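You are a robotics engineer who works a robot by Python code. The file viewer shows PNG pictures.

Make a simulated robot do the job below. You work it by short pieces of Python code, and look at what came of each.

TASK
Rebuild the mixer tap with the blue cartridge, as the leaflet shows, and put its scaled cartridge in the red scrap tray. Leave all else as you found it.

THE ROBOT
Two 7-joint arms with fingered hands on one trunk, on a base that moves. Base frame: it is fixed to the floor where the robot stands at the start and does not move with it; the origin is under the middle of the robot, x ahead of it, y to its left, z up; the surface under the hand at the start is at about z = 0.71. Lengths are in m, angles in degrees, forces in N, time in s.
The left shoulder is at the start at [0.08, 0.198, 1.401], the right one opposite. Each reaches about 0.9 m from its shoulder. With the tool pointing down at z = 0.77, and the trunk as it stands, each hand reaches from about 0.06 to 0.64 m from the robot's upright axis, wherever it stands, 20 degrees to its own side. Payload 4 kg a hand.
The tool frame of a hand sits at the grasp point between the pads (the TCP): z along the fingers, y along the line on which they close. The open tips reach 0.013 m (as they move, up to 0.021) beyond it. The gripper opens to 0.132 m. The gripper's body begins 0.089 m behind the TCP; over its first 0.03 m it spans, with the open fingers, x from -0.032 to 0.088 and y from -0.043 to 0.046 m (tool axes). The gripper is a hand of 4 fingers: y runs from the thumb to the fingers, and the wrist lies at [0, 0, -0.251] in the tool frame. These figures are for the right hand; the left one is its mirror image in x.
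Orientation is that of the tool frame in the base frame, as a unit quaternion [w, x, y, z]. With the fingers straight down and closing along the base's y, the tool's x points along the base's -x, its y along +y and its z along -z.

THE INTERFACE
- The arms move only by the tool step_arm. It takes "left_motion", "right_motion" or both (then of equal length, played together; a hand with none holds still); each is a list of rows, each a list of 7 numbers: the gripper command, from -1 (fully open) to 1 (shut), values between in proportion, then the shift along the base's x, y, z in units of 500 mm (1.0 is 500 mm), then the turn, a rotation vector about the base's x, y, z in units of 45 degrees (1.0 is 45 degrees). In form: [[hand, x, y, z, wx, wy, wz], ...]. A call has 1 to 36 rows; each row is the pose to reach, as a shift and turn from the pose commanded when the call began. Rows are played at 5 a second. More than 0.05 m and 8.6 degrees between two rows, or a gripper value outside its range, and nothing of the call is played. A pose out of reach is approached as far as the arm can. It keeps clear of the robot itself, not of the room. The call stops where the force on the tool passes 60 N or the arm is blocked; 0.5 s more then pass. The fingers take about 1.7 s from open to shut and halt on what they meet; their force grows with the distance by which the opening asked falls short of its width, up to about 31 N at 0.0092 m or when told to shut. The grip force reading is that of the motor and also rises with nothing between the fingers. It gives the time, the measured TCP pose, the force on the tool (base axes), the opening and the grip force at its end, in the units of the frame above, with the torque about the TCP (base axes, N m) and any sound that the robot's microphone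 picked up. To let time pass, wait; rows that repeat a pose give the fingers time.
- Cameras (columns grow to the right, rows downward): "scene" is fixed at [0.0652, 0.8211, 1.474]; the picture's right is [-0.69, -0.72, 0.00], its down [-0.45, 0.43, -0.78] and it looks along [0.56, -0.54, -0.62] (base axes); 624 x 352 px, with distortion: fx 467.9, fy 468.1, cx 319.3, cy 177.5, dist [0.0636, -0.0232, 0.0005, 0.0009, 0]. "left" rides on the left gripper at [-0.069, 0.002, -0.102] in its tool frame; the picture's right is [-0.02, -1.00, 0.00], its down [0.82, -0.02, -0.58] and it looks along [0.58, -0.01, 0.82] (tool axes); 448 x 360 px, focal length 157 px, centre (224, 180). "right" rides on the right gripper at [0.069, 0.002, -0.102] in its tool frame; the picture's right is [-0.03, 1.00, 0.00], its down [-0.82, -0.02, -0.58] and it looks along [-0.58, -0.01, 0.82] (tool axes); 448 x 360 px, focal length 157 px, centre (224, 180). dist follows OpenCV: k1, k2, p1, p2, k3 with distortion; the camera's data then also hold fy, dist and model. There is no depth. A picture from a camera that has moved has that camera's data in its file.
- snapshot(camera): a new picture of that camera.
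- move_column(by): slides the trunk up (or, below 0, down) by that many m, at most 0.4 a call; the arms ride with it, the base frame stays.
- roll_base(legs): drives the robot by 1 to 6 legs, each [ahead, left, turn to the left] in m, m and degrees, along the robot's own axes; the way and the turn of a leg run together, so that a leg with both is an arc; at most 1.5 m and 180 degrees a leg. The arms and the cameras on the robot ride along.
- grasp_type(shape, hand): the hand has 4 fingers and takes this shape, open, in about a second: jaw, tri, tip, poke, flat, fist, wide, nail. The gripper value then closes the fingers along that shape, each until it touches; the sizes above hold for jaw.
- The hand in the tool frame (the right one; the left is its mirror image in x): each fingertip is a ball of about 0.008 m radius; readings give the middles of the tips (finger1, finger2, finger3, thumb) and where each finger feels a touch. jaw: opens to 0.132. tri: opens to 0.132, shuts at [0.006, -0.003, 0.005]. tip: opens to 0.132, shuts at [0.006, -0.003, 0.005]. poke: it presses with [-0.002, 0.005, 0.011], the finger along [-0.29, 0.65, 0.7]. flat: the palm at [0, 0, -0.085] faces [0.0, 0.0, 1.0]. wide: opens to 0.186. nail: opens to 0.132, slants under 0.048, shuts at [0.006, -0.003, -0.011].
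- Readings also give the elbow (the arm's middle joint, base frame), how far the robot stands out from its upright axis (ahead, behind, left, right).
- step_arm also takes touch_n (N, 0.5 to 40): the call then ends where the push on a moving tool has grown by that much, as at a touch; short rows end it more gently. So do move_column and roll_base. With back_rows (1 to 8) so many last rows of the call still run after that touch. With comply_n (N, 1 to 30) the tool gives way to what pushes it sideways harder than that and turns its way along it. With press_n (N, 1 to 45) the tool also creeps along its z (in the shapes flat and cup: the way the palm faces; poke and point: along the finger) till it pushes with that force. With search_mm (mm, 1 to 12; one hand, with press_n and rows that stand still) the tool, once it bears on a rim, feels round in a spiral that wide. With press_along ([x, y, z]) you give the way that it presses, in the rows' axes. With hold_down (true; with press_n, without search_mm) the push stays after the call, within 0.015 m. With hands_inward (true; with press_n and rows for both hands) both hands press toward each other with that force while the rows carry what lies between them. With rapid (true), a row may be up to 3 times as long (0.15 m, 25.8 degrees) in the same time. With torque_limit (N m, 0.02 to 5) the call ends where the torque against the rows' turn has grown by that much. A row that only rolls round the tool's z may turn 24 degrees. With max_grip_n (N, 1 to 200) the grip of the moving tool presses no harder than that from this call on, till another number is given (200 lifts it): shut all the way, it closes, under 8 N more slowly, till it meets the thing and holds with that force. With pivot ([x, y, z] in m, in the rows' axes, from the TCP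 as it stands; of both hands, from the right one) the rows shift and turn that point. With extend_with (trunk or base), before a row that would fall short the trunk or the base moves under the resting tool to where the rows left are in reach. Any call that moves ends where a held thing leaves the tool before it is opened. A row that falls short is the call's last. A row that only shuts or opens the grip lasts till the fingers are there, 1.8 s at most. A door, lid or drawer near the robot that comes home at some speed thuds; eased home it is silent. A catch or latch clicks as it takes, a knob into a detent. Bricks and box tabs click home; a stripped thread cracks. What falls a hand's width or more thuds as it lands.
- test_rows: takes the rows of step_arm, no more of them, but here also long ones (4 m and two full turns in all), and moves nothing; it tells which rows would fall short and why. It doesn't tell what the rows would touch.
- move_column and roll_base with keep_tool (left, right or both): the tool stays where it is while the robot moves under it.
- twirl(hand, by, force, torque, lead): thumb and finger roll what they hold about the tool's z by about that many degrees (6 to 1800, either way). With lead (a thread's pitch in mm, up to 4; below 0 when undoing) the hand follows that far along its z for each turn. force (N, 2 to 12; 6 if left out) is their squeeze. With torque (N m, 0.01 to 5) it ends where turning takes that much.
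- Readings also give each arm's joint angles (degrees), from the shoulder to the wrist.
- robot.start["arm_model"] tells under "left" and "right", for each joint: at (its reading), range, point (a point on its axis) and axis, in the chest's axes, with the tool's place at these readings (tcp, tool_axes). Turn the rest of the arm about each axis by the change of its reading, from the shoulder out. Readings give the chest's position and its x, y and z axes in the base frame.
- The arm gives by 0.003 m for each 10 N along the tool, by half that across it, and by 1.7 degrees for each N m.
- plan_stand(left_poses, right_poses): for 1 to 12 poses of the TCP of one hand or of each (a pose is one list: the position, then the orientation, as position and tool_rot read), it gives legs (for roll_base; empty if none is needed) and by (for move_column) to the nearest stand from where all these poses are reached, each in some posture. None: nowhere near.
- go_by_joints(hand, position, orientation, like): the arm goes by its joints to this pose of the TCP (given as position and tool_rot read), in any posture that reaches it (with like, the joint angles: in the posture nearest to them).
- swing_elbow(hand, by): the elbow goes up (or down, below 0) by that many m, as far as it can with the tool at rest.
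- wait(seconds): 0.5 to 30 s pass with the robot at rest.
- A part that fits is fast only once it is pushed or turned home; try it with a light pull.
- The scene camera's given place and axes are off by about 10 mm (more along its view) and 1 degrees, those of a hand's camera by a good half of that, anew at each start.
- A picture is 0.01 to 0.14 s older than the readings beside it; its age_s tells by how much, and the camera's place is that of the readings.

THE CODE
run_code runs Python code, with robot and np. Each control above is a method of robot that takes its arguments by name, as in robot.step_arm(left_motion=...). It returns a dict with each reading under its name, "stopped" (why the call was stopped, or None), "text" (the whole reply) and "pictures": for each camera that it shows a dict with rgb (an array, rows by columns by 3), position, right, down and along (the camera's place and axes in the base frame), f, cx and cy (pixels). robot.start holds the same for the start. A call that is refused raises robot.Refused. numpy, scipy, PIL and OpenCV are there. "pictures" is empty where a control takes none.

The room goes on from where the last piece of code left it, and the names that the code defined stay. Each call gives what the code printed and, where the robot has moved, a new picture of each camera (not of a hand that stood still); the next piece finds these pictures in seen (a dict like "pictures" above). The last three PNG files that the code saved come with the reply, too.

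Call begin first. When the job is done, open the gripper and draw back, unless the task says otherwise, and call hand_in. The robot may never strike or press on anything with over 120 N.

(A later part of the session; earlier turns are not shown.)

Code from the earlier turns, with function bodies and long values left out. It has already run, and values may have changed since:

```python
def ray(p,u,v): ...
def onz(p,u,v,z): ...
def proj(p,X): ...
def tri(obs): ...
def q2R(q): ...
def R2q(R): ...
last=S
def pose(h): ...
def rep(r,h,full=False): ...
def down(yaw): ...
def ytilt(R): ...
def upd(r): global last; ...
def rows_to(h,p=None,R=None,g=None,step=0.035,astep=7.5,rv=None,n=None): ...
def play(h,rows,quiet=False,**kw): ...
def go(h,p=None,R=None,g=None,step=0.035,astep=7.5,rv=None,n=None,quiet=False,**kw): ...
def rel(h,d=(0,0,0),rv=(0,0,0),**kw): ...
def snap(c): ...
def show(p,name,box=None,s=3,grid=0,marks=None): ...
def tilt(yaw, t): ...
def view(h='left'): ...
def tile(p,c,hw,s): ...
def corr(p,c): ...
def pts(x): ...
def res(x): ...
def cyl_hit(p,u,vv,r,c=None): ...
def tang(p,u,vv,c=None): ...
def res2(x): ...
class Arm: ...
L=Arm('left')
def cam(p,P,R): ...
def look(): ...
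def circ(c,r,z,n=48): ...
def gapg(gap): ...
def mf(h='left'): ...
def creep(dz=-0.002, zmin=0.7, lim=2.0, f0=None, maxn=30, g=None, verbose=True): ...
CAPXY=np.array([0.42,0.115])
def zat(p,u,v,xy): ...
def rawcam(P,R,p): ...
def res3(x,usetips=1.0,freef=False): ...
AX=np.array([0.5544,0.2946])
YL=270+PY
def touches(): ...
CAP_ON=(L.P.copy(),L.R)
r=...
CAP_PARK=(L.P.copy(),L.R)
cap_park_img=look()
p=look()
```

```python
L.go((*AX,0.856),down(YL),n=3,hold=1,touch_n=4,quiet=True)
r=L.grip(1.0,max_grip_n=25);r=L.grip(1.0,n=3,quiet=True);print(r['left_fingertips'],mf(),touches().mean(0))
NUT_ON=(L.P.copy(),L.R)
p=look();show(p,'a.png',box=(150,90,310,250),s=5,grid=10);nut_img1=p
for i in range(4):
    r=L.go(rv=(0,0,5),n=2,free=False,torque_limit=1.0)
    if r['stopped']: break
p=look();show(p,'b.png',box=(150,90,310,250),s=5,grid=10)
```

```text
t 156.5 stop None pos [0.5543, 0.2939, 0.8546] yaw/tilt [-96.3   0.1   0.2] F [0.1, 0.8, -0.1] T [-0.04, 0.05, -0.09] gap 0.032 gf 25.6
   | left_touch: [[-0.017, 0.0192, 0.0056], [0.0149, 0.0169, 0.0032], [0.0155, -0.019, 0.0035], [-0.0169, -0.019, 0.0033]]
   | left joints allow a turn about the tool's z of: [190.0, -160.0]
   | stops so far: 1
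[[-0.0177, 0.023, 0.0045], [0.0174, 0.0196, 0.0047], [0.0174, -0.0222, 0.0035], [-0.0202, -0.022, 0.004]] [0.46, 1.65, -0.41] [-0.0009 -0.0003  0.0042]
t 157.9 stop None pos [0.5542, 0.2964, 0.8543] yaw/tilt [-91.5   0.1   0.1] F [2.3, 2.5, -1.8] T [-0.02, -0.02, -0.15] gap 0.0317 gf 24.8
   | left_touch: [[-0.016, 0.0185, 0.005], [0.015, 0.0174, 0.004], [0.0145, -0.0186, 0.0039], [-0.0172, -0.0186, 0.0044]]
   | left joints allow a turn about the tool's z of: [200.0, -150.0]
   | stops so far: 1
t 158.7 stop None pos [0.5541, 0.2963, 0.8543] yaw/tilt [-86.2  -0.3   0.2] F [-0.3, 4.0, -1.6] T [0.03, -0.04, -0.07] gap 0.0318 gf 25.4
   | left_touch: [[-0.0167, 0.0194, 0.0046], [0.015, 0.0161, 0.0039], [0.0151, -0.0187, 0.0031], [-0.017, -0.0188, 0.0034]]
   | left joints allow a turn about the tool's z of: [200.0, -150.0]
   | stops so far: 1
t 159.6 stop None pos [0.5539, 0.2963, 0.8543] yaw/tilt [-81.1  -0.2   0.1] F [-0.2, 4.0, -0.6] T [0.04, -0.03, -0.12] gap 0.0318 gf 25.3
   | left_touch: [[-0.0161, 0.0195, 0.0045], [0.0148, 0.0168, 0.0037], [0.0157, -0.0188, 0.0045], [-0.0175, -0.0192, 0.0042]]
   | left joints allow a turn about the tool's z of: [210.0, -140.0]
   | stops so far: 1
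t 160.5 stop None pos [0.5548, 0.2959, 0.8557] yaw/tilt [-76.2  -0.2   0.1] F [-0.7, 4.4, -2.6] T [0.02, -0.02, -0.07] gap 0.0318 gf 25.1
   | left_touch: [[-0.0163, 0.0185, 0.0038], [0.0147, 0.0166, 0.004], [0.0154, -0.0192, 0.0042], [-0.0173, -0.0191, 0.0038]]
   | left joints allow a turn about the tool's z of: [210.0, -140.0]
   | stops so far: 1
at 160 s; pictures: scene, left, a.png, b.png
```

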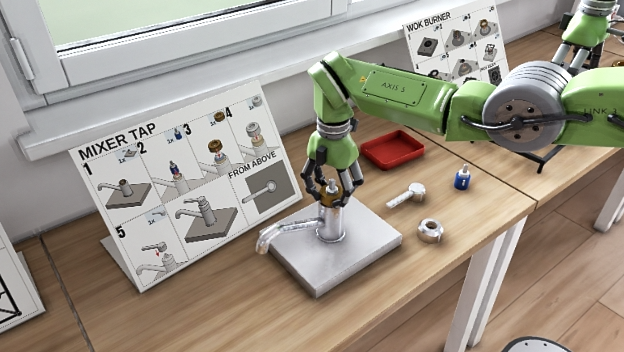

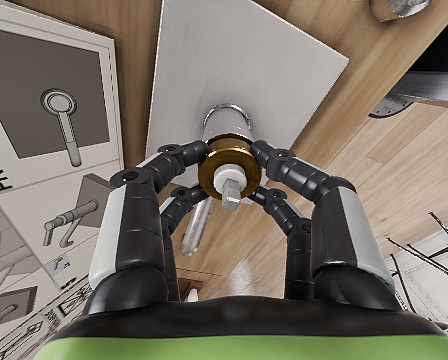

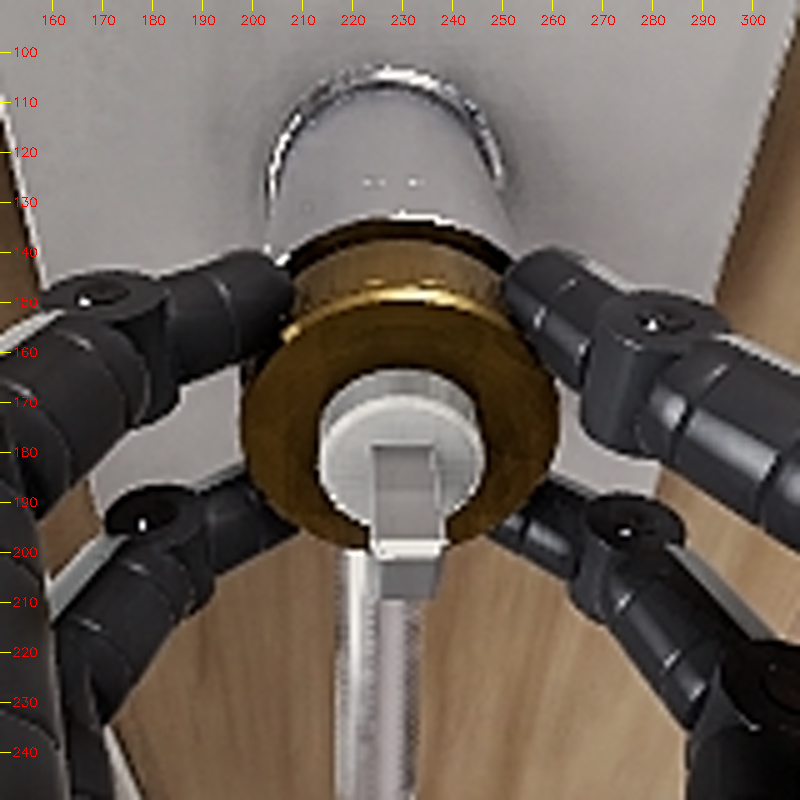

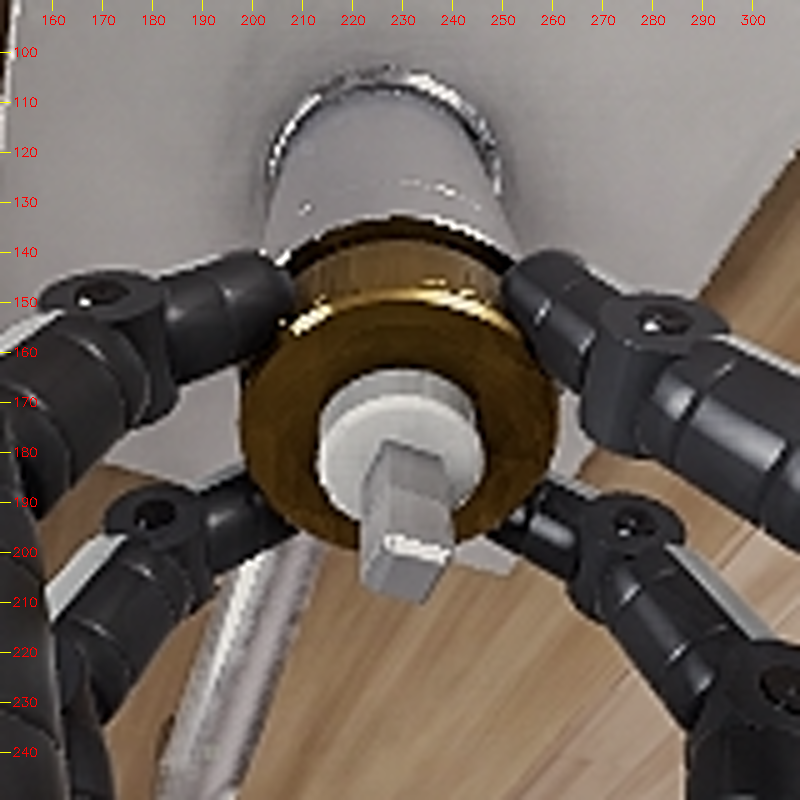

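```python
turned=20.0
def heard(r): return [l for l in r['text'].split('\n') if l.startswith('heard')]
def turn_steps(total,step=20,fz=-1.5,tl=0.8,kz=0.00012,verbose=True):
    global turned
    n=int(round(abs(total)/step));st=total/n
    for i in range(n):
        F=np.array(mf() or last['left_contact_force'])
        d=np.array([np.clip(F[0]*0.00008,-.0005,.0005),np.clip(F[1]*0.00008,-.0005,.0005),np.clip((F[2]-fz)*kz,-.0008,.0008)])
        r=L.rel(d,rv=(0,0,st),n=int(np.ceil(abs(st)/7)),hold=2,free=False,quiet=True,torque_limit=tl)
        turned+=st
        if verbose: print(round(turned),round(ytilt(L.R)[0],1),L.P,r['left_position'],mf(),r['left_wrist_torque'],r['left_finger_gap'],heard(r))
        if r['stopped']: print(r['stopped']);break
    return r
turn_steps(120)
p=look();show(p,'b.png',box=(150,90,310,250),s=5,grid=10)
print(last['left_joint angles'])
```

```text
40 -55.9 [0.5544 0.2946 0.856 ] [0.5544, 0.2959, 0.8557] [-1.74, 2.62, -0.93] [0.07, -0.03, -0.03] 0.0318 []
60 -35.9 [0.5543 0.2948 0.8561] [0.553, 0.2954, 0.8539] [-1.57, 2.57, -1.04] [0.06, 0.01, 0.0] 0.0318 []
80 -15.9 [0.5541 0.295  0.8561] [0.5527, 0.2951, 0.8539] [-2.72, 1.81, -0.51] [0.02, 0.03, -0.03] 0.0318 []
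100 4.1 [0.5539 0.2951 0.8563] [0.5517, 0.2939, 0.8548] [-3.07, 0.75, -0.66] [0.01, -0.03, -0.04] 0.0318 []
120 24.1 [0.5537 0.2952 0.8564] [0.5517, 0.2934, 0.855] [-2.94, -1.44, -1.91] [0.02, -0.03, -0.06] 0.0318 []
140 44.1 [0.5534 0.2951 0.8563] [0.5524, 0.2931, 0.8546] [-3.41, -0.98, -2.17] [-0.01, 0.01, -0.06] 0.0318 []
[11.5, 5.2, 67.0, 9.1, 29.9, -98.0, 152.7]
at 169 s; pictures: scene, left, b.png
```

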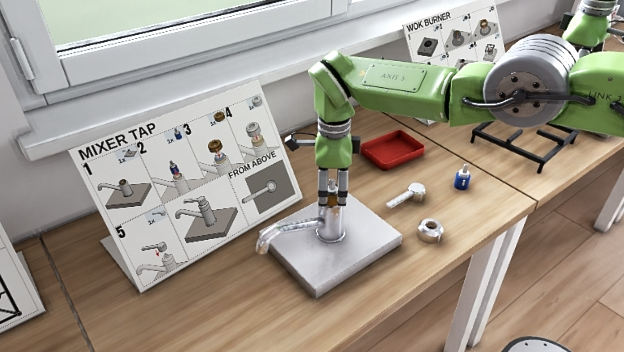

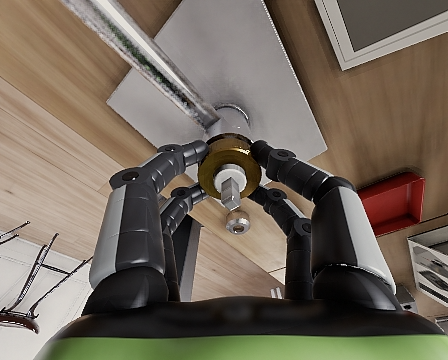

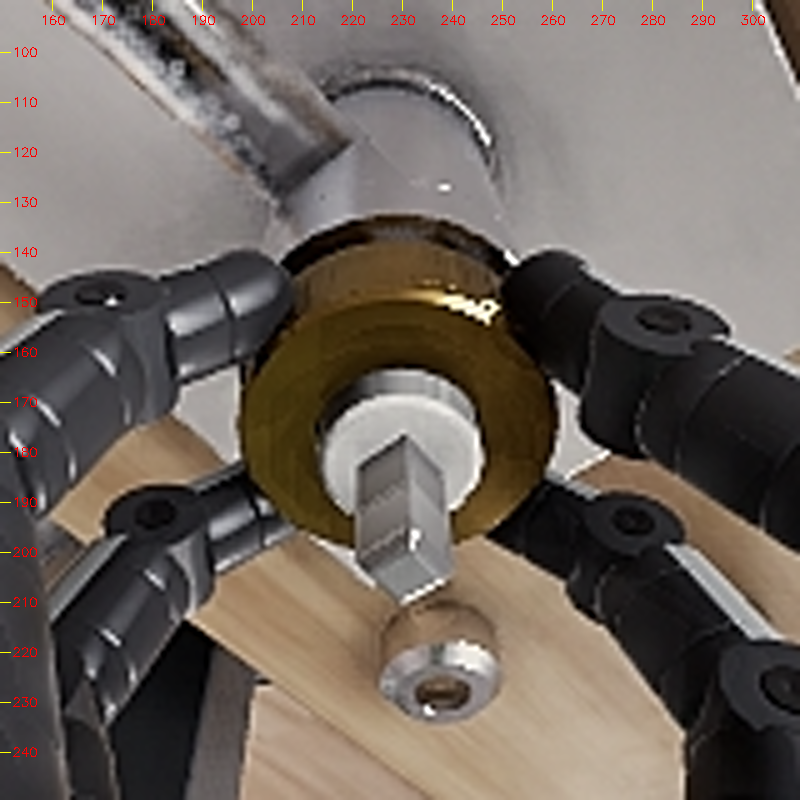

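```python
z0=L.P[2]
creep(dz=0.001,lim=4,maxn=4,f0=np.array([-3,-1,-1.]))
p=look();show(p,'b.png',box=(150,90,310,250),s=5,grid=10)
```

```text
0.8573 [0.5525, 0.2932, 0.8547] [-2.58 -1.76 -3.44] [-0.02, 0.02, 0.07] 0.0319 [] 
0.8583 [0.5525, 0.2932, 0.8548] [-1.58 -2.45 -4.02] [-0.07, 0.01, 0.0] 0.0317 [] 
0.8593 [0.5524, 0.2933, 0.8549] [-0.7  -2.43 -5.94] [-0.04, -0.03, 0.0] 0.0316 []
at 173 s; pictures: scene, b.png
```

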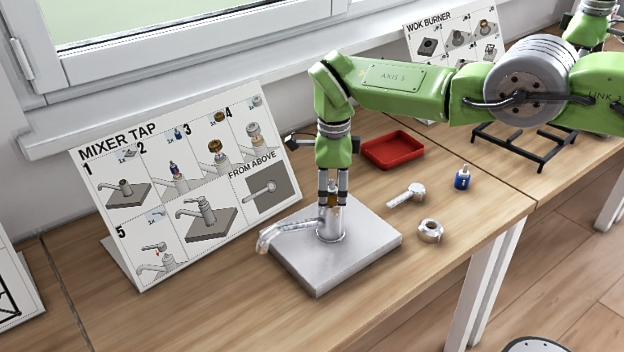

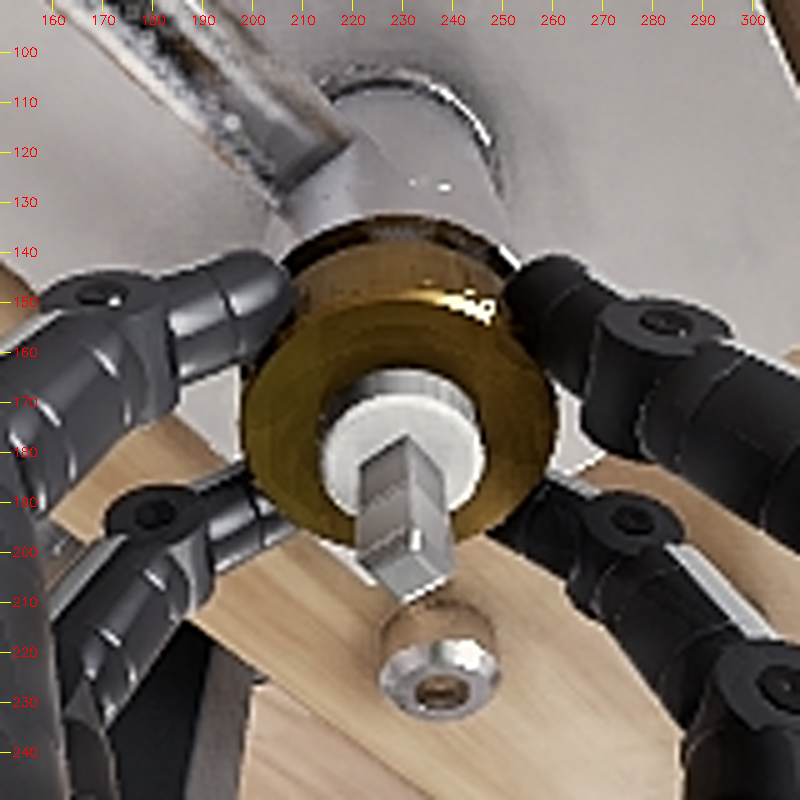

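```python
L.go((*AX,0.856),n=2,hold=1,free=False,quiet=True)
L.play([[g,0,0,0,0,0,0] for g in (0.45,0.3,0.15,0.05,0.05)],free=False,quiet=True)
r=L.go((*AX,0.856),rv=(0,0,-310),astep=20,hold=2);L.st()
r=L.go((*AX,0.856),hold=2,quiet=True);L.st()
p=look();show(p,'a.png',box=(150,90,310,250),s=5,grid=10,marks=[proj(p,X) for X in circ(AX,0.027,0.839)+circ(AX,0.024,0.858)])
r=L.grip(1.0,max_grip_n=15);r=L.grip(1.0,n=3,quiet=True);print(r['left_fingertips'],mf(),touches().mean(0))
turn_steps(300,step=30,fz=-2.5)
p=look();show(p,'b.png',box=(150,90,310,250),s=5,grid=10)
```

```text
t 180.5 stop None pos [0.5552, 0.293, 0.8571] yaw/tilt [94.2 -0.4 -0.1] F [0.4, -0.2, -0.7] T [0.01, 0.01, -0.03] gap 0.0627 gf 0.0
   | left joints allow a turn about the tool's z of: [20.0, -330.0]
   | stops so far: 1
est [0.5545 0.2944 0.8561] [94.09 -0.05 -0.03] n 8
est [0.5544 0.2946 0.856 ] [94.11 -0.09 -0.04] n 8
t 182.9 stop None pos [0.5546, 0.2947, 0.8559] yaw/tilt [94.3 -0.4 -0.1] F [0.1, -0.7, 0.1] T [0.04, 0.0, -0.02] gap 0.0295 gf 11.2
   | left_touch: [[-0.0172, 0.0196, 0.0052], [0.0146, 0.0189, 0.0052], [0.0153, -0.0179, 0.0054], [-0.0158, -0.018, 0.0051]]
   | left joints allow a turn about the tool's z of: [20.0, -330.0]
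   | stops so far: 1
[[-0.0176, 0.0243, 0.0057], [0.0173, 0.0231, 0.0045], [0.0178, -0.0226, 0.0046], [-0.0195, -0.0216, 0.0051]] [0.94, -0.37, -0.1] [-0.0002  0.0008  0.0048]
170 124.1 [0.5545 0.2946 0.8563] [0.5545, 0.2951, 0.8561] [0.14, -0.41, -0.18] [0.03, -0.03, -0.02] 0.0296 []
200 154.1 [0.5545 0.2945 0.8566] [0.5547, 0.294, 0.8557] [-0.76, 0.27, -0.66] [0.06, 0.0, 0.03] 0.0296 []
230 -175.9 [0.5545 0.2946 0.8568] [0.5544, 0.2943, 0.8559] [-2.18, 0.79, -3.02] [-0.02, 0.06, -0.03] 0.0294 []
260 -145.9 [0.5543 0.2946 0.8567] [0.554, 0.2948, 0.8572] [-2.28, 0.3, -0.36] [-0.04, 0.03, 0.0] 0.0294 []
290 -115.9 [0.5541 0.2946 0.857 ] [0.5539, 0.2947, 0.8574] [-3.25, -0.16, -0.12] [-0.02, 0.01, -0.03] 0.0295 []
320 -85.9 [0.5538 0.2946 0.8573] [0.5536, 0.2946, 0.8577] [-1.62, -2.59, -3.02] [-0.02, 0.0, 0.02] 0.0294 []
350 -55.9 [0.5537 0.2944 0.8572] [0.5542, 0.294, 0.8566] [-0.69, -3.08, -1.6] [0.0, 0.0, -0.04] 0.0294 []
380 -25.9 [0.5536 0.2942 0.8573] [0.5543, 0.2936, 0.8566] [0.99, -1.49, -0.55] [0.01, -0.01, 0.0] 0.0291 []
410 4.1 [0.5537 0.2941 0.8576] [0.5545, 0.2935, 0.8567] [1.49, -1.53, -0.19] [0.03, -0.02, -0.02] 0.0291 []
440 34.1 [0.5538 0.2939 0.8578] [0.5546, 0.2934, 0.8576] [2.52, -1.37, -1.97] [0.0, -0.02, -0.04] 0.029 []
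at 203 s; pictures: scene, left, a.png, b.png
```

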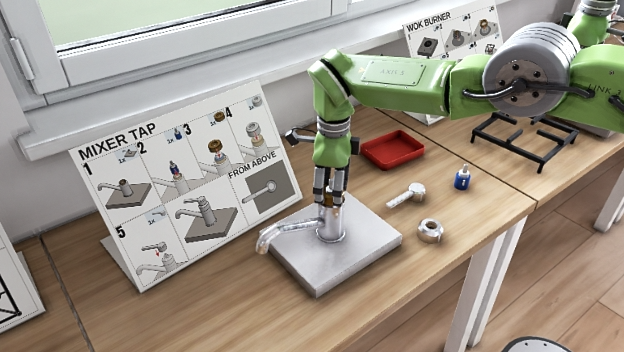

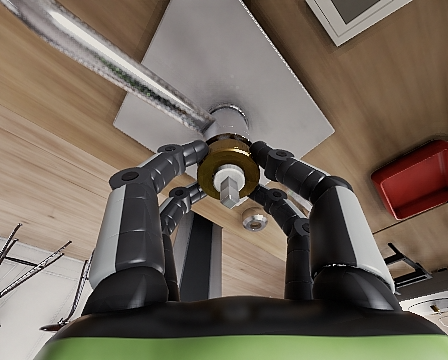

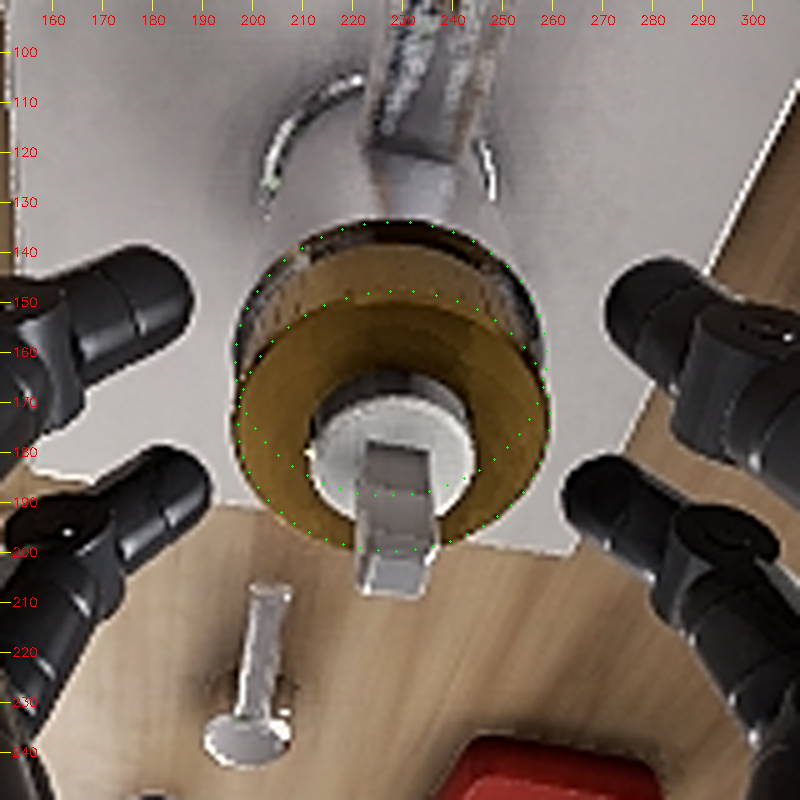

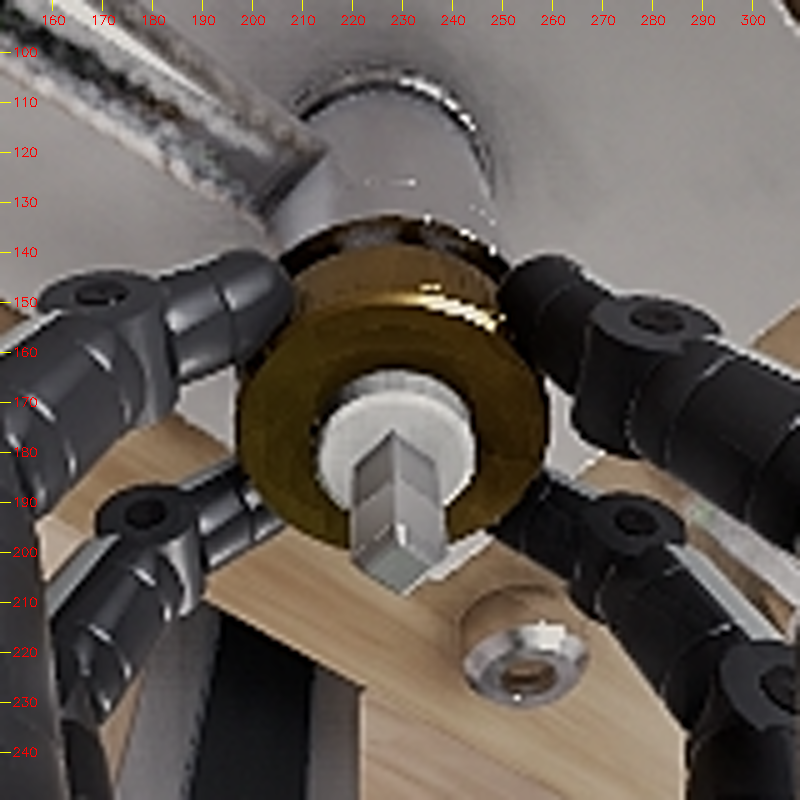

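```python
def pulltest(maxn=4):
    z0=L.P[2]
    for i in range(maxn):
        r=L.rel((0,0,0.001),n=1,hold=2,free=False,quiet=True);print('pull',round(L.P[2],4),r['left_position'],mf(),heard(r))
        if mf()[2]<-4.5:
            L.go((L.P[0],L.P[1],z0),n=1,hold=1,free=False,quiet=True);return False
    return True
def regrip(back,z,gn=15):
    L.play([[g,0,0,0,0,0,0] for g in (0.45,0.3,0.15,0.05,0.05)],free=False,quiet=True)
    L.go((*AX,z),rv=(0,0,back),astep=20,hold=2,quiet=True)
    L.go((*AX,z),hold=2,quiet=True)
    r=L.grip(1.0,max_grip_n=gn,quiet=True);r=L.grip(1.0,n=3,quiet=True);print('regrip',r['left_finger_gap'],mf(),touches().mean(0),heard(r))
free=pulltest()
if not free:
    regrip(-300,0.8575)
    turn_steps(300,step=30,fz=-2.5)
p=look();show(p,'b.png',box=(150,90,310,250),s=5,grid=10)
```

```text
pull 0.8588 [0.5546, 0.2934, 0.8577] [2.68, -0.99, -3.97] []
pull 0.8598 [0.5546, 0.2934, 0.8577] [2.87, -1.38, -3.74] []
pull 0.8608 [0.5546, 0.2934, 0.8579] [3.26, -1.28, -5.58] []
regrip 0.0318 [-0.5, -2.54, -0.03] [-0.0003  0.001   0.0047] []
470 124.1 [0.5543 0.2942 0.8578] [0.5532, 0.2942, 0.8564] [-0.46, -2.7, 0.06] [-0.07, 0.04, 0.03] 0.0318 []
500 154.1 [0.5543 0.294  0.8581] [0.553, 0.2942, 0.8566] [-1.14, 0.5, 0.08] [-0.05, 0.03, -0.03] 0.0316 []
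530 -175.9 [0.5542 0.294  0.8584] [0.5529, 0.2942, 0.8567] [-3.13, -0.29, -0.02] [-0.05, 0.0, -0.05] 0.0316 []
560 -145.9 [0.554  0.294  0.8587] [0.5543, 0.2943, 0.8571] [-3.34, -0.67, 0.06] [-0.02, -0.03, -0.03] 0.0316 []
590 -115.9 [0.5537 0.2939 0.859 ] [0.5543, 0.2941, 0.8574] [-0.27, -1.18, -0.73] [-0.01, 0.06, -0.03] 0.0308 []
620 -85.9 [0.5537 0.2938 0.8592] [0.5542, 0.294, 0.8575] [-0.37, -2.81, -0.09] [-0.02, 0.02, -0.03] 0.0306 []
650 -55.9 [0.5536 0.2936 0.8595] [0.5538, 0.2928, 0.8587] [1.29, -1.23, -0.45] [0.0, -0.02, -0.01] 0.0306 []
680 -25.9 [0.5537 0.2935 0.8598] [0.5539, 0.2928, 0.8589] [0.59, -1.25, -0.92] [0.0, -0.03, 0.02] 0.0306 []
710 4.1 [0.5538 0.2934 0.8599] [0.5542, 0.2927, 0.859] [1.7, -1.3, -2.81] [0.0, -0.01, -0.02] 0.0312 []
740 34.1 [0.5539 0.2933 0.8599] [0.5543, 0.2929, 0.8592] [1.62, -1.78, -2.55] [0.02, -0.06, 0.01] 0.0313 []
at 237 s; pictures: scene, b.png
```

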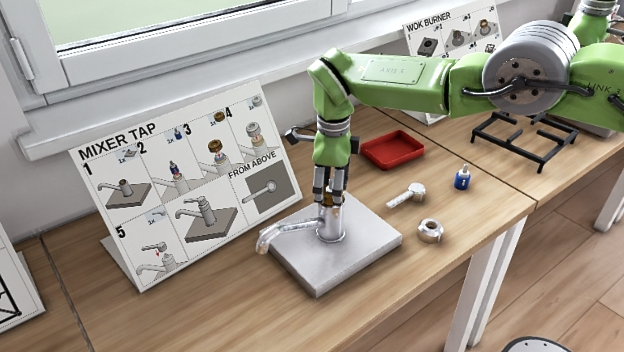

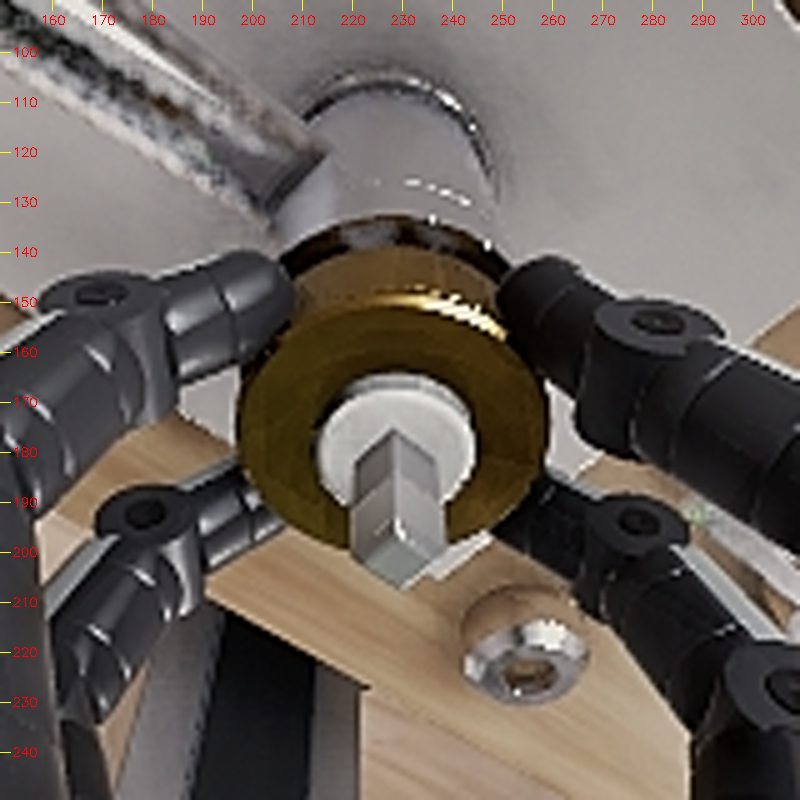

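```python
free=pulltest()
if not free:
    regrip(-300,0.859)
    turn_steps(300,step=30,fz=-3)
p=look();show(p,'b.png',box=(150,90,310,250),s=5,grid=10)
```

```text
pull 0.8609 [0.5552, 0.2949, 0.8589] [1.37, -1.81, -5.07] []
regrip 0.031 [-0.18, -0.18, -0.12] [0.0004 0.0004 0.0047] []
770 124.0 [0.5544 0.2946 0.8593] [0.5532, 0.2952, 0.8583] [-0.19, -1.47, -0.09] [-0.04, -0.02, -0.02] 0.0312 []
800 154.0 [0.5544 0.2945 0.8597] [0.5528, 0.2953, 0.8579] [-2.83, -1.58, 0.0] [-0.03, 0.03, -0.02] 0.0312 []
830 -176.0 [0.5542 0.2943 0.8601] [0.5525, 0.2952, 0.8582] [-0.99, -2.28, -0.49] [-0.05, -0.02, -0.05] 0.0309 []
860 -146.0 [0.5541 0.2941 0.8604] [0.5524, 0.295, 0.8584] [-0.77, -3.06, 0.17] [-0.03, -0.01, -0.06] 0.0309 []
890 -116.0 [0.5541 0.2939 0.8607] [0.553, 0.2939, 0.8591] [-1.52, -3.28, -0.07] [0.0, 0.02, -0.02] 0.0306 []
920 -86.0 [0.5539 0.2936 0.8611] [0.5532, 0.2937, 0.8592] [-0.7, -3.27, -0.37] [-0.02, 0.02, -0.02] 0.0307 []
950 -56.0 [0.5539 0.2934 0.8614] [0.5534, 0.2935, 0.8593] [1.2, -1.2, -0.35] [-0.04, 0.0, -0.04] 0.0307 []
980 -26.0 [0.554  0.2933 0.8617] [0.554, 0.2943, 0.8597] [1.22, -1.59, -2.78] [-0.02, -0.02, -0.02] 0.0307 []
1010 4.0 [0.5541 0.2932 0.8617] [0.5542, 0.2945, 0.8597] [1.16, -0.93, -0.36] [0.01, -0.04, -0.05] 0.0307 []
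1040 34.0 [0.5542 0.2931 0.8621] [0.5542, 0.2946, 0.8599] [1.68, 1.68, -0.92] [0.02, -0.02, -0.03] 0.0307 []
at 266 s; pictures: scene, b.png
```

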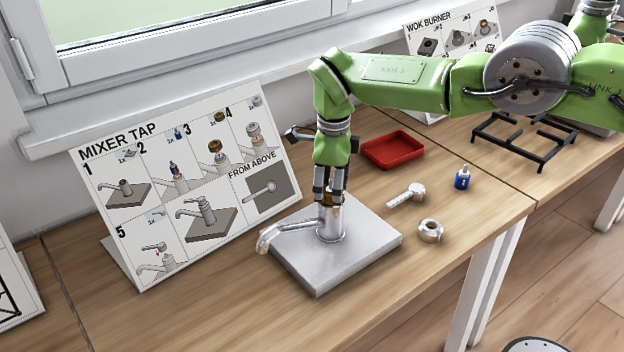

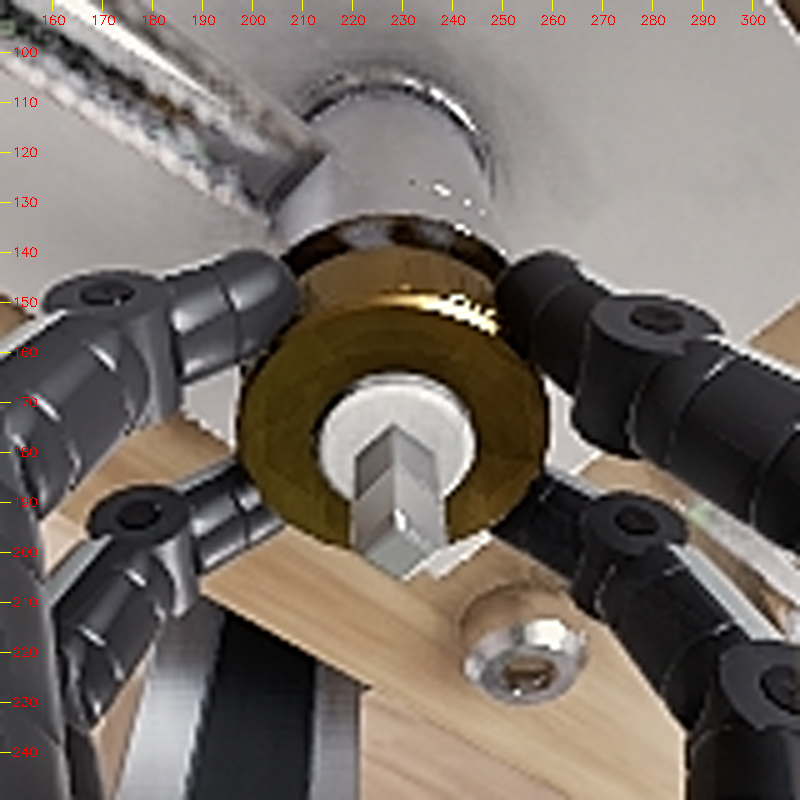

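```python
free=pulltest()
if not free:
    regrip(-300,0.8605)
    turn_steps(300,step=30,fz=-3)
p=look();show(p,'b.png',box=(150,90,310,250),s=5,grid=10)
```

```text
pull 0.8631 [0.5543, 0.2946, 0.86] [0.13, 1.16, -1.81] []
pull 0.8641 [0.5543, 0.2947, 0.8602] [-1.49, 0.98, -4.9] []
regrip 0.0314 [0.02, -0.66, -0.04] [-0.      0.0003  0.0047] []
1070 124.0 [0.5543 0.2945 0.8608] [0.5546, 0.2952, 0.8596] [-2.7, -0.47, 0.05] [0.01, 0.06, -0.04] 0.0309 []
1100 154.0 [0.5541 0.2944 0.8611] [0.5529, 0.2948, 0.8592] [-1.35, -0.4, -0.06] [0.01, 0.04, 0.02] 0.0309 []
1130 -176.0 [0.554  0.2944 0.8615] [0.5527, 0.2946, 0.8597] [-2.79, -0.86, 0.39] [-0.01, 0.01, -0.02] 0.0313 []
1160 -146.0 [0.5537 0.2943 0.8619] [0.5541, 0.2951, 0.8628] [-1.99, -2.55, -0.67] [-0.01, -0.02, -0.01] 0.0313 []
1190 -116.0 [0.5536 0.2941 0.8622] [0.5529, 0.2939, 0.862] [-2.18, -2.62, -0.96] [-0.07, 0.0, -0.01] 0.0313 []
1220 -86.0 [0.5534 0.2939 0.8624] [0.5528, 0.2936, 0.8619] [-0.99, -2.66, -0.77] [-0.06, -0.01, -0.02] 0.0313 []
1250 -56.0 [0.5533 0.2937 0.8627] [0.5537, 0.293, 0.8638] [-0.59, -2.5, -0.78] [-0.02, 0.01, -0.04] 0.0312 []
1280 -26.0 [0.5533 0.2935 0.863 ] [0.5545, 0.2933, 0.8653] [2.07, -2.61, -1.05] [-0.06, -0.03, 0.01] 0.0312 []
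1310 4.0 [0.5534 0.2933 0.8632] [0.5546, 0.2936, 0.8653] [0.88, -1.03, -0.94] [0.0, -0.01, -0.03] 0.0312 []
1340 34.0 [0.5535 0.2932 0.8634] [0.555, 0.2937, 0.8632] [1.85, -0.14, -1.16] [0.04, -0.02, 0.0] 0.0311 []
at 297 s; pictures: scene, b.png
```

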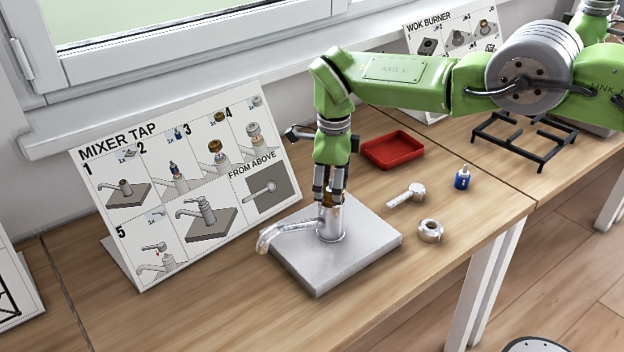

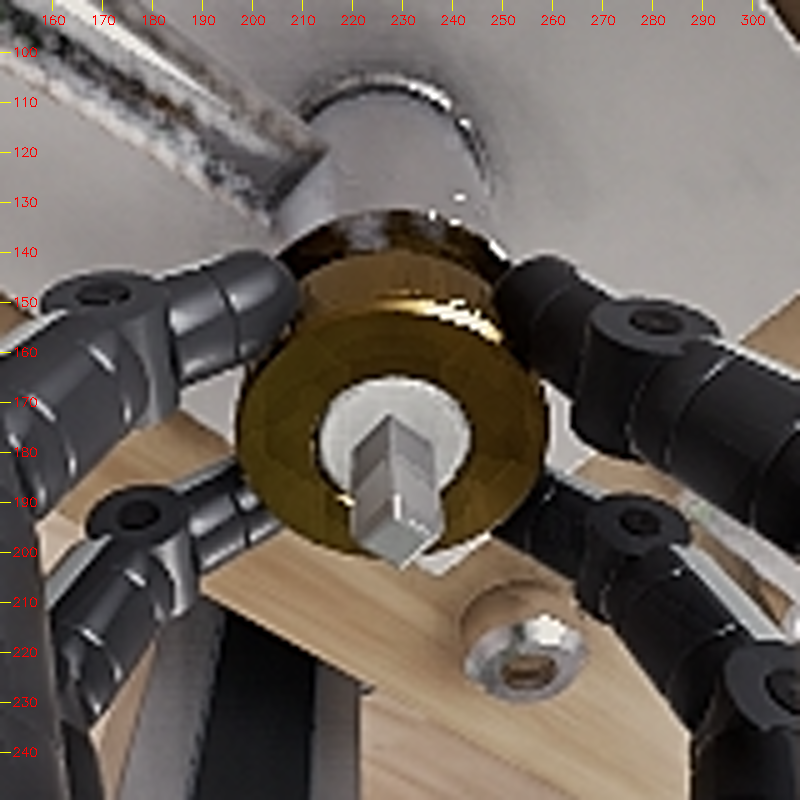

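```python
L.go((*AX,L.P[2]),n=1,hold=2,free=False,quiet=True);print(mf())
free=pulltest(5);print(free)
if free:
    creep(dz=0.003,lim=3,maxn=4,f0=np.array([0,0,-.8]))
p=look();show(p,'b.png',box=(150,90,310,250),s=5,grid=10)
show(snap('scene'),'c.png',box=(290,130,380,250),s=8,grid=10)
```

```text
[0.23, -1.22, -0.94]
pull 0.8644 [0.5554, 0.2942, 0.8637] [-0.01, -2.53, -1.52] []
pull 0.8654 [0.555, 0.2947, 0.8656] [0.04, -0.43, -0.8] []
pull 0.8664 [0.5545, 0.2967, 0.8668] [0.04, -1.3, -0.99] []
pull 0.8674 [0.5546, 0.2949, 0.8663] [0.26, -1.24, -1.17] []
pull 0.8684 [0.5548, 0.2946, 0.8677] [-0.21, -0.1, -0.65] []
True
0.8714 [0.5542, 0.2954, 0.8706] [-0.1  -0.01 -0.91] [-0.03, -0.03, 0.01] 0.0313 [] 
0.8744 [0.5529, 0.2949, 0.8744] [ 0.    0.04 -1.1 ] [0.02, 0.01, 0.01] 0.0313 [] 
0.8774 [0.555, 0.2949, 0.8769] [ 0.29 -0.02 -0.52] [0.02, -0.03, -0.01] 0.0313 [] 
0.8804 [0.5547, 0.2952, 0.8814] [-0.08 -0.42 -0.33] [0.0, 0.01, -0.01] 0.0313 []
at 308 s; pictures: scene, left, b.png, c.png
```

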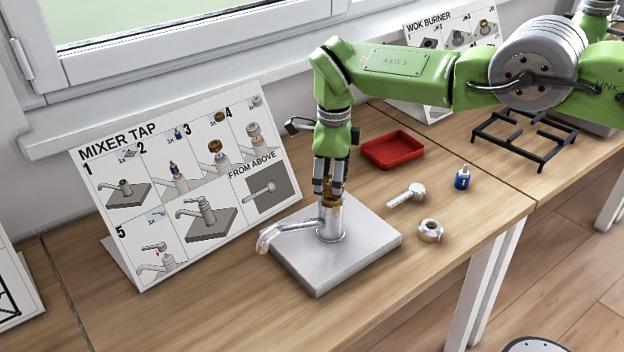

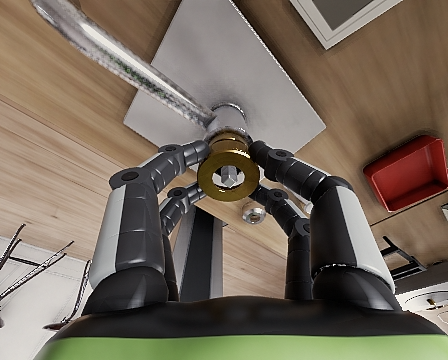

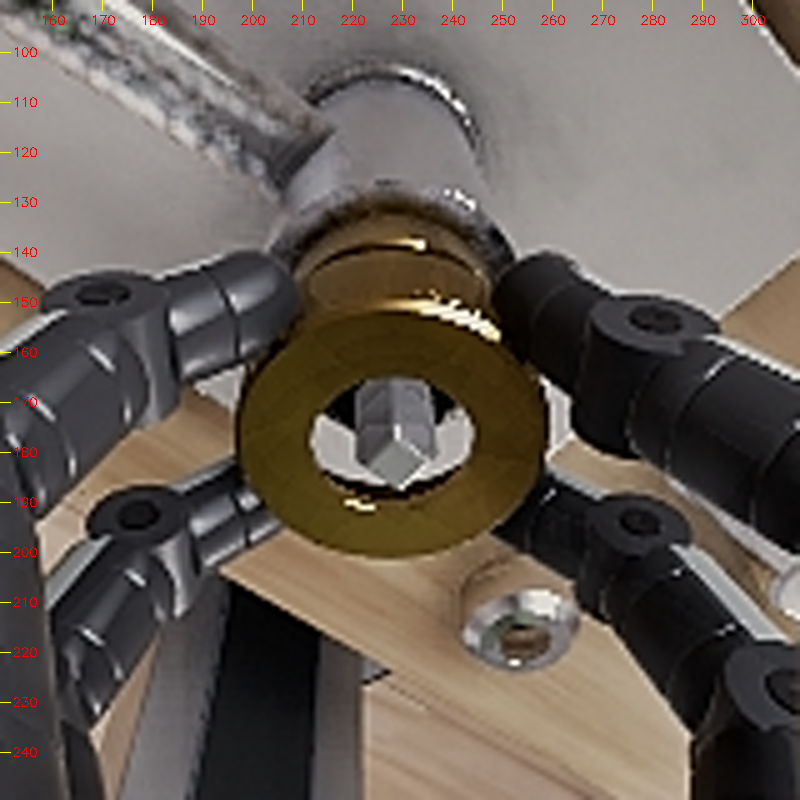

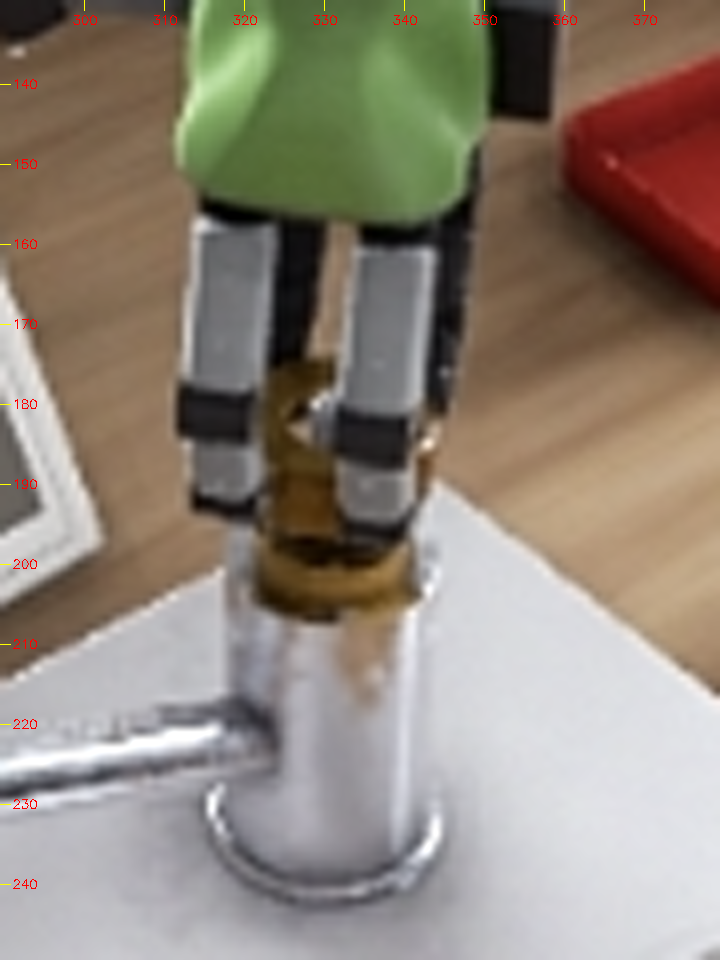

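```python
NUTXY=np.array([0.415,0.02])
r=L.go((*AX,0.93),n=8,touch_n=4,hold=2,quiet=True);print(mf())
L.go((*AX,0.94),rv=(0,0,-130),astep=15,quiet=True);L.st()
show(snap('scene'),'a.png',box=(290,130,380,250),s=8,grid=10)
nut_img2=look()
print(L.test((*NUTXY,0.90)))
L.go((*NUTXY,0.90),down(YL),step=0.03,quiet=True)
L.go((*NUTXY,0.76),down(YL),step=0.03,quiet=True)
L.go((*NUTXY,0.732),down(YL),step=0.008,hold=2,quiet=True);f0=np.array(mf());print(f0)
creep(dz=-0.001,zmin=0.720,f0=f0,lim=1.5)
print(last['left_touch'])
p=look();show(p,'c.png',box=(150,90,310,250),s=5,grid=10)
```

```text
[-0.05, -0.1, -1.08]
est [0.5544 0.2947 0.9401] [-96.     0.12   0.14] n 8
every row is in reach
left fingertips at the last pose, as now bent (base frame): [[0.436, 0.0, 0.896], [0.441, 0.036, 0.895], [0.394, 0.041, 0.895], [0.392, 0.005, 0.895]]
[ 0.2  -0.17 -0.58]
0.7309 [0.4139, 0.0193, 0.7317] [ 0.28 -0.59 -0.93] [-0.01, -0.03, 0.01] 0.0314 [] 
0.7299 [0.4156, 0.0196, 0.7309] [-0.17 -0.37 -0.4 ] [-0.01, 0.02, 0.03] 0.0314 [] 
0.7289 [0.4162, 0.0199, 0.73] [ 0.27  0.19 -0.87] [-0.02, 0.02, -0.02] 0.0314 [] 
0.7279 [0.4143, 0.0198, 0.7287] [ 0.27 -0.13 -1.03] [-0.01, 0.01, -0.01] 0.0311 [] 
0.7269 [0.4145, 0.0201, 0.7284] [ 0.37  0.06 -0.73] [-0.02, 0.01, 0.0] 0.0311 [] 
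0.7259 [0.4162, 0.02, 0.7272] [ 0.11 -0.24 -0.48] [0.05, 0.01, 0.0] 0.0311 [] 
0.7249 [0.415, 0.0198, 0.7258] [ 0.12 -0.17 -0.76] [0.0, 0.0, 0.01] 0.0311 [] 
0.7239 [0.415, 0.0198, 0.7258] [-0.18  0.09 -0.62] [0.01, 0.0, 0.02] 0.0311 [] 
0.7229 [0.4152, 0.0202, 0.7242] [-0.15 -0.17  0.44] [0.02, -0.03, -0.01] 0.0314 [] 
0.7219 [0.4153, 0.0202, 0.724] [-0.96 -0.68  3.56] [0.03, 0.01, 0.0] 0.0314 [] 
[[-0.0155, 0.0181, 0.0044], [0.016, 0.0186, 0.0048], [0.0165, -0.0196, 0.0034], [-0.0158, -0.0168, 0.0047]]
at 331 s; pictures: scene, left, a.png, c.png
```

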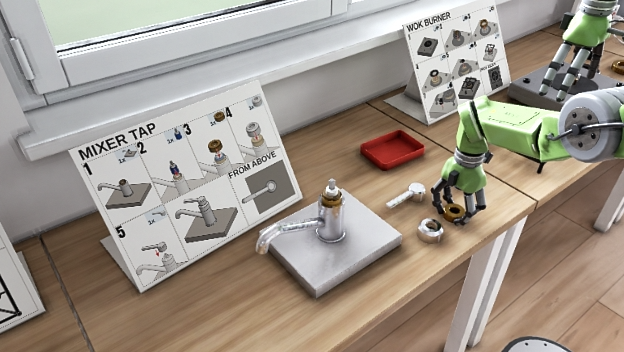

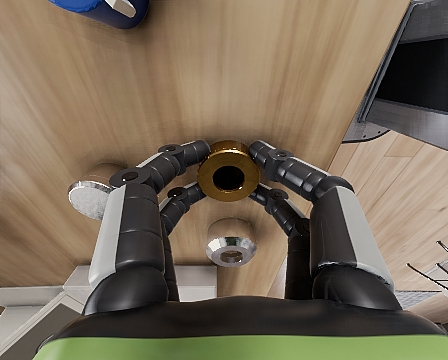

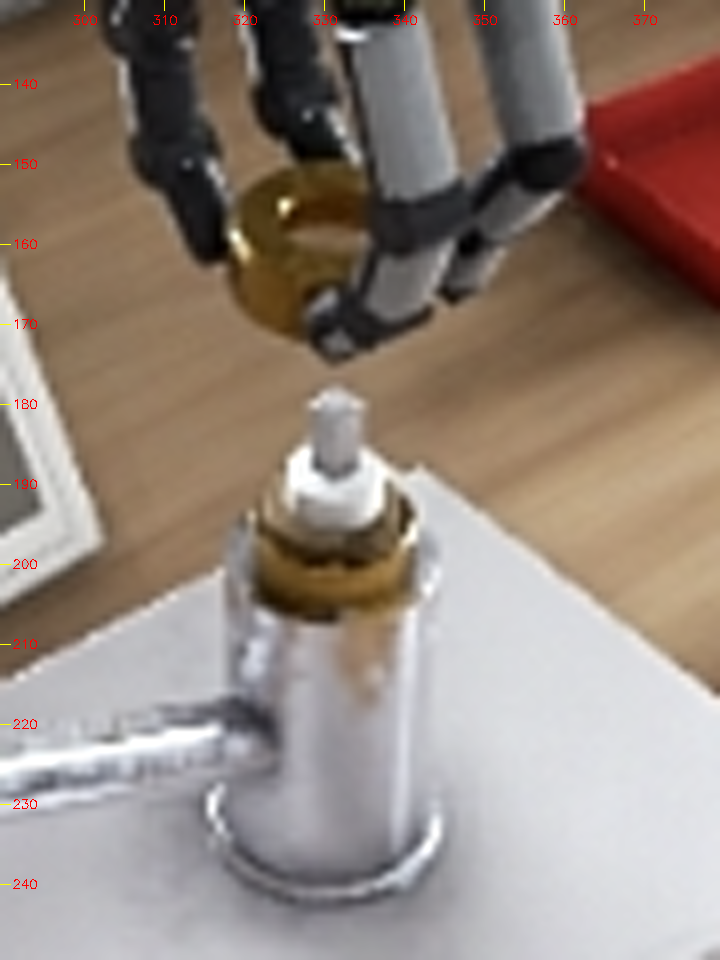

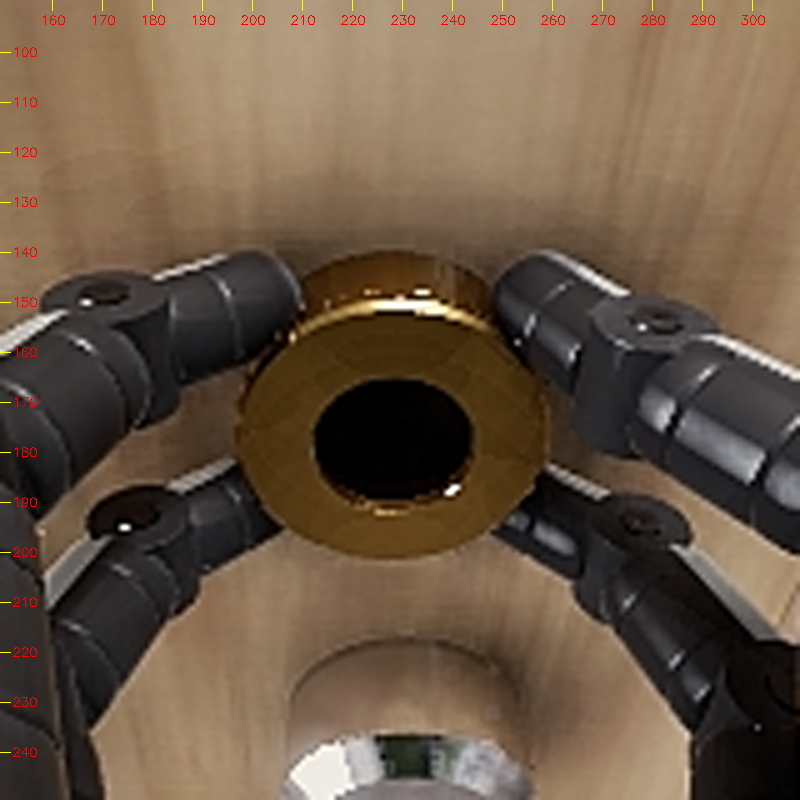

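```python
L.rel((0,0,0.0015),n=1,hold=1,free=False,quiet=True)
NUT_PARK=(L.P.copy(),L.R);print(NUT_PARK[0])
L.play([[g,0,0,0,0,0,0] for g in (0.55,0.48,0.4,0.3,0.2,0.1,0,0)],free=False)
nut_park_img=look()
L.rel((0,0,0.05),n=4,quiet=True,hold=2);nut_park_img2=look()
L.go((0.45,0.1,0.93),quiet=True)
L.go((*AX,0.93),down(YL),hold=2,quiet=True)
L.go((*AX,0.87),down(YL),hold=2,step=0.015);L.st()
p=look();show(p,'b.png',box=(170,110,290,230),s=8,grid=10,marks=[proj(p,X) for X in circ(AX,0.027,0.839)]);old1=p
show(nut_park_img2,'a.png',s=2)
```

```text
[0.415  0.0199 0.7234]
t 334.4 stop None pos [0.4153, 0.0201, 0.7244] yaw/tilt [-95.8   0.1   0.1] F [0.4, -0.2, 2.4] T [-0.01, -0.04, -0.03] gap 0.069 gf 0.0
   | left_touch: [[-0.0186, 0.0469, 0.0135], [0.0181, 0.0483, 0.0134], [0.0182, -0.0439, 0.0148], -]
   | left joints allow a turn about the tool's z of: [220.0, -130.0]
   | stops so far: 1
t 341.9 stop None pos [0.554, 0.2948, 0.871] yaw/tilt [-95.9   0.    0.2] F [-0.4, 0.9, -0.4] T [0.0, 0.03, -0.01] gap 0.0659 gf 0.0
   | left joints allow a turn about the tool's z of: [190.0, -160.0]
   | stops so far: 1
est [0.5544 0.2946 0.8701] [-95.9    0.     0.02] n 8
at 342 s; pictures: scene, left, b.png, a.png
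```

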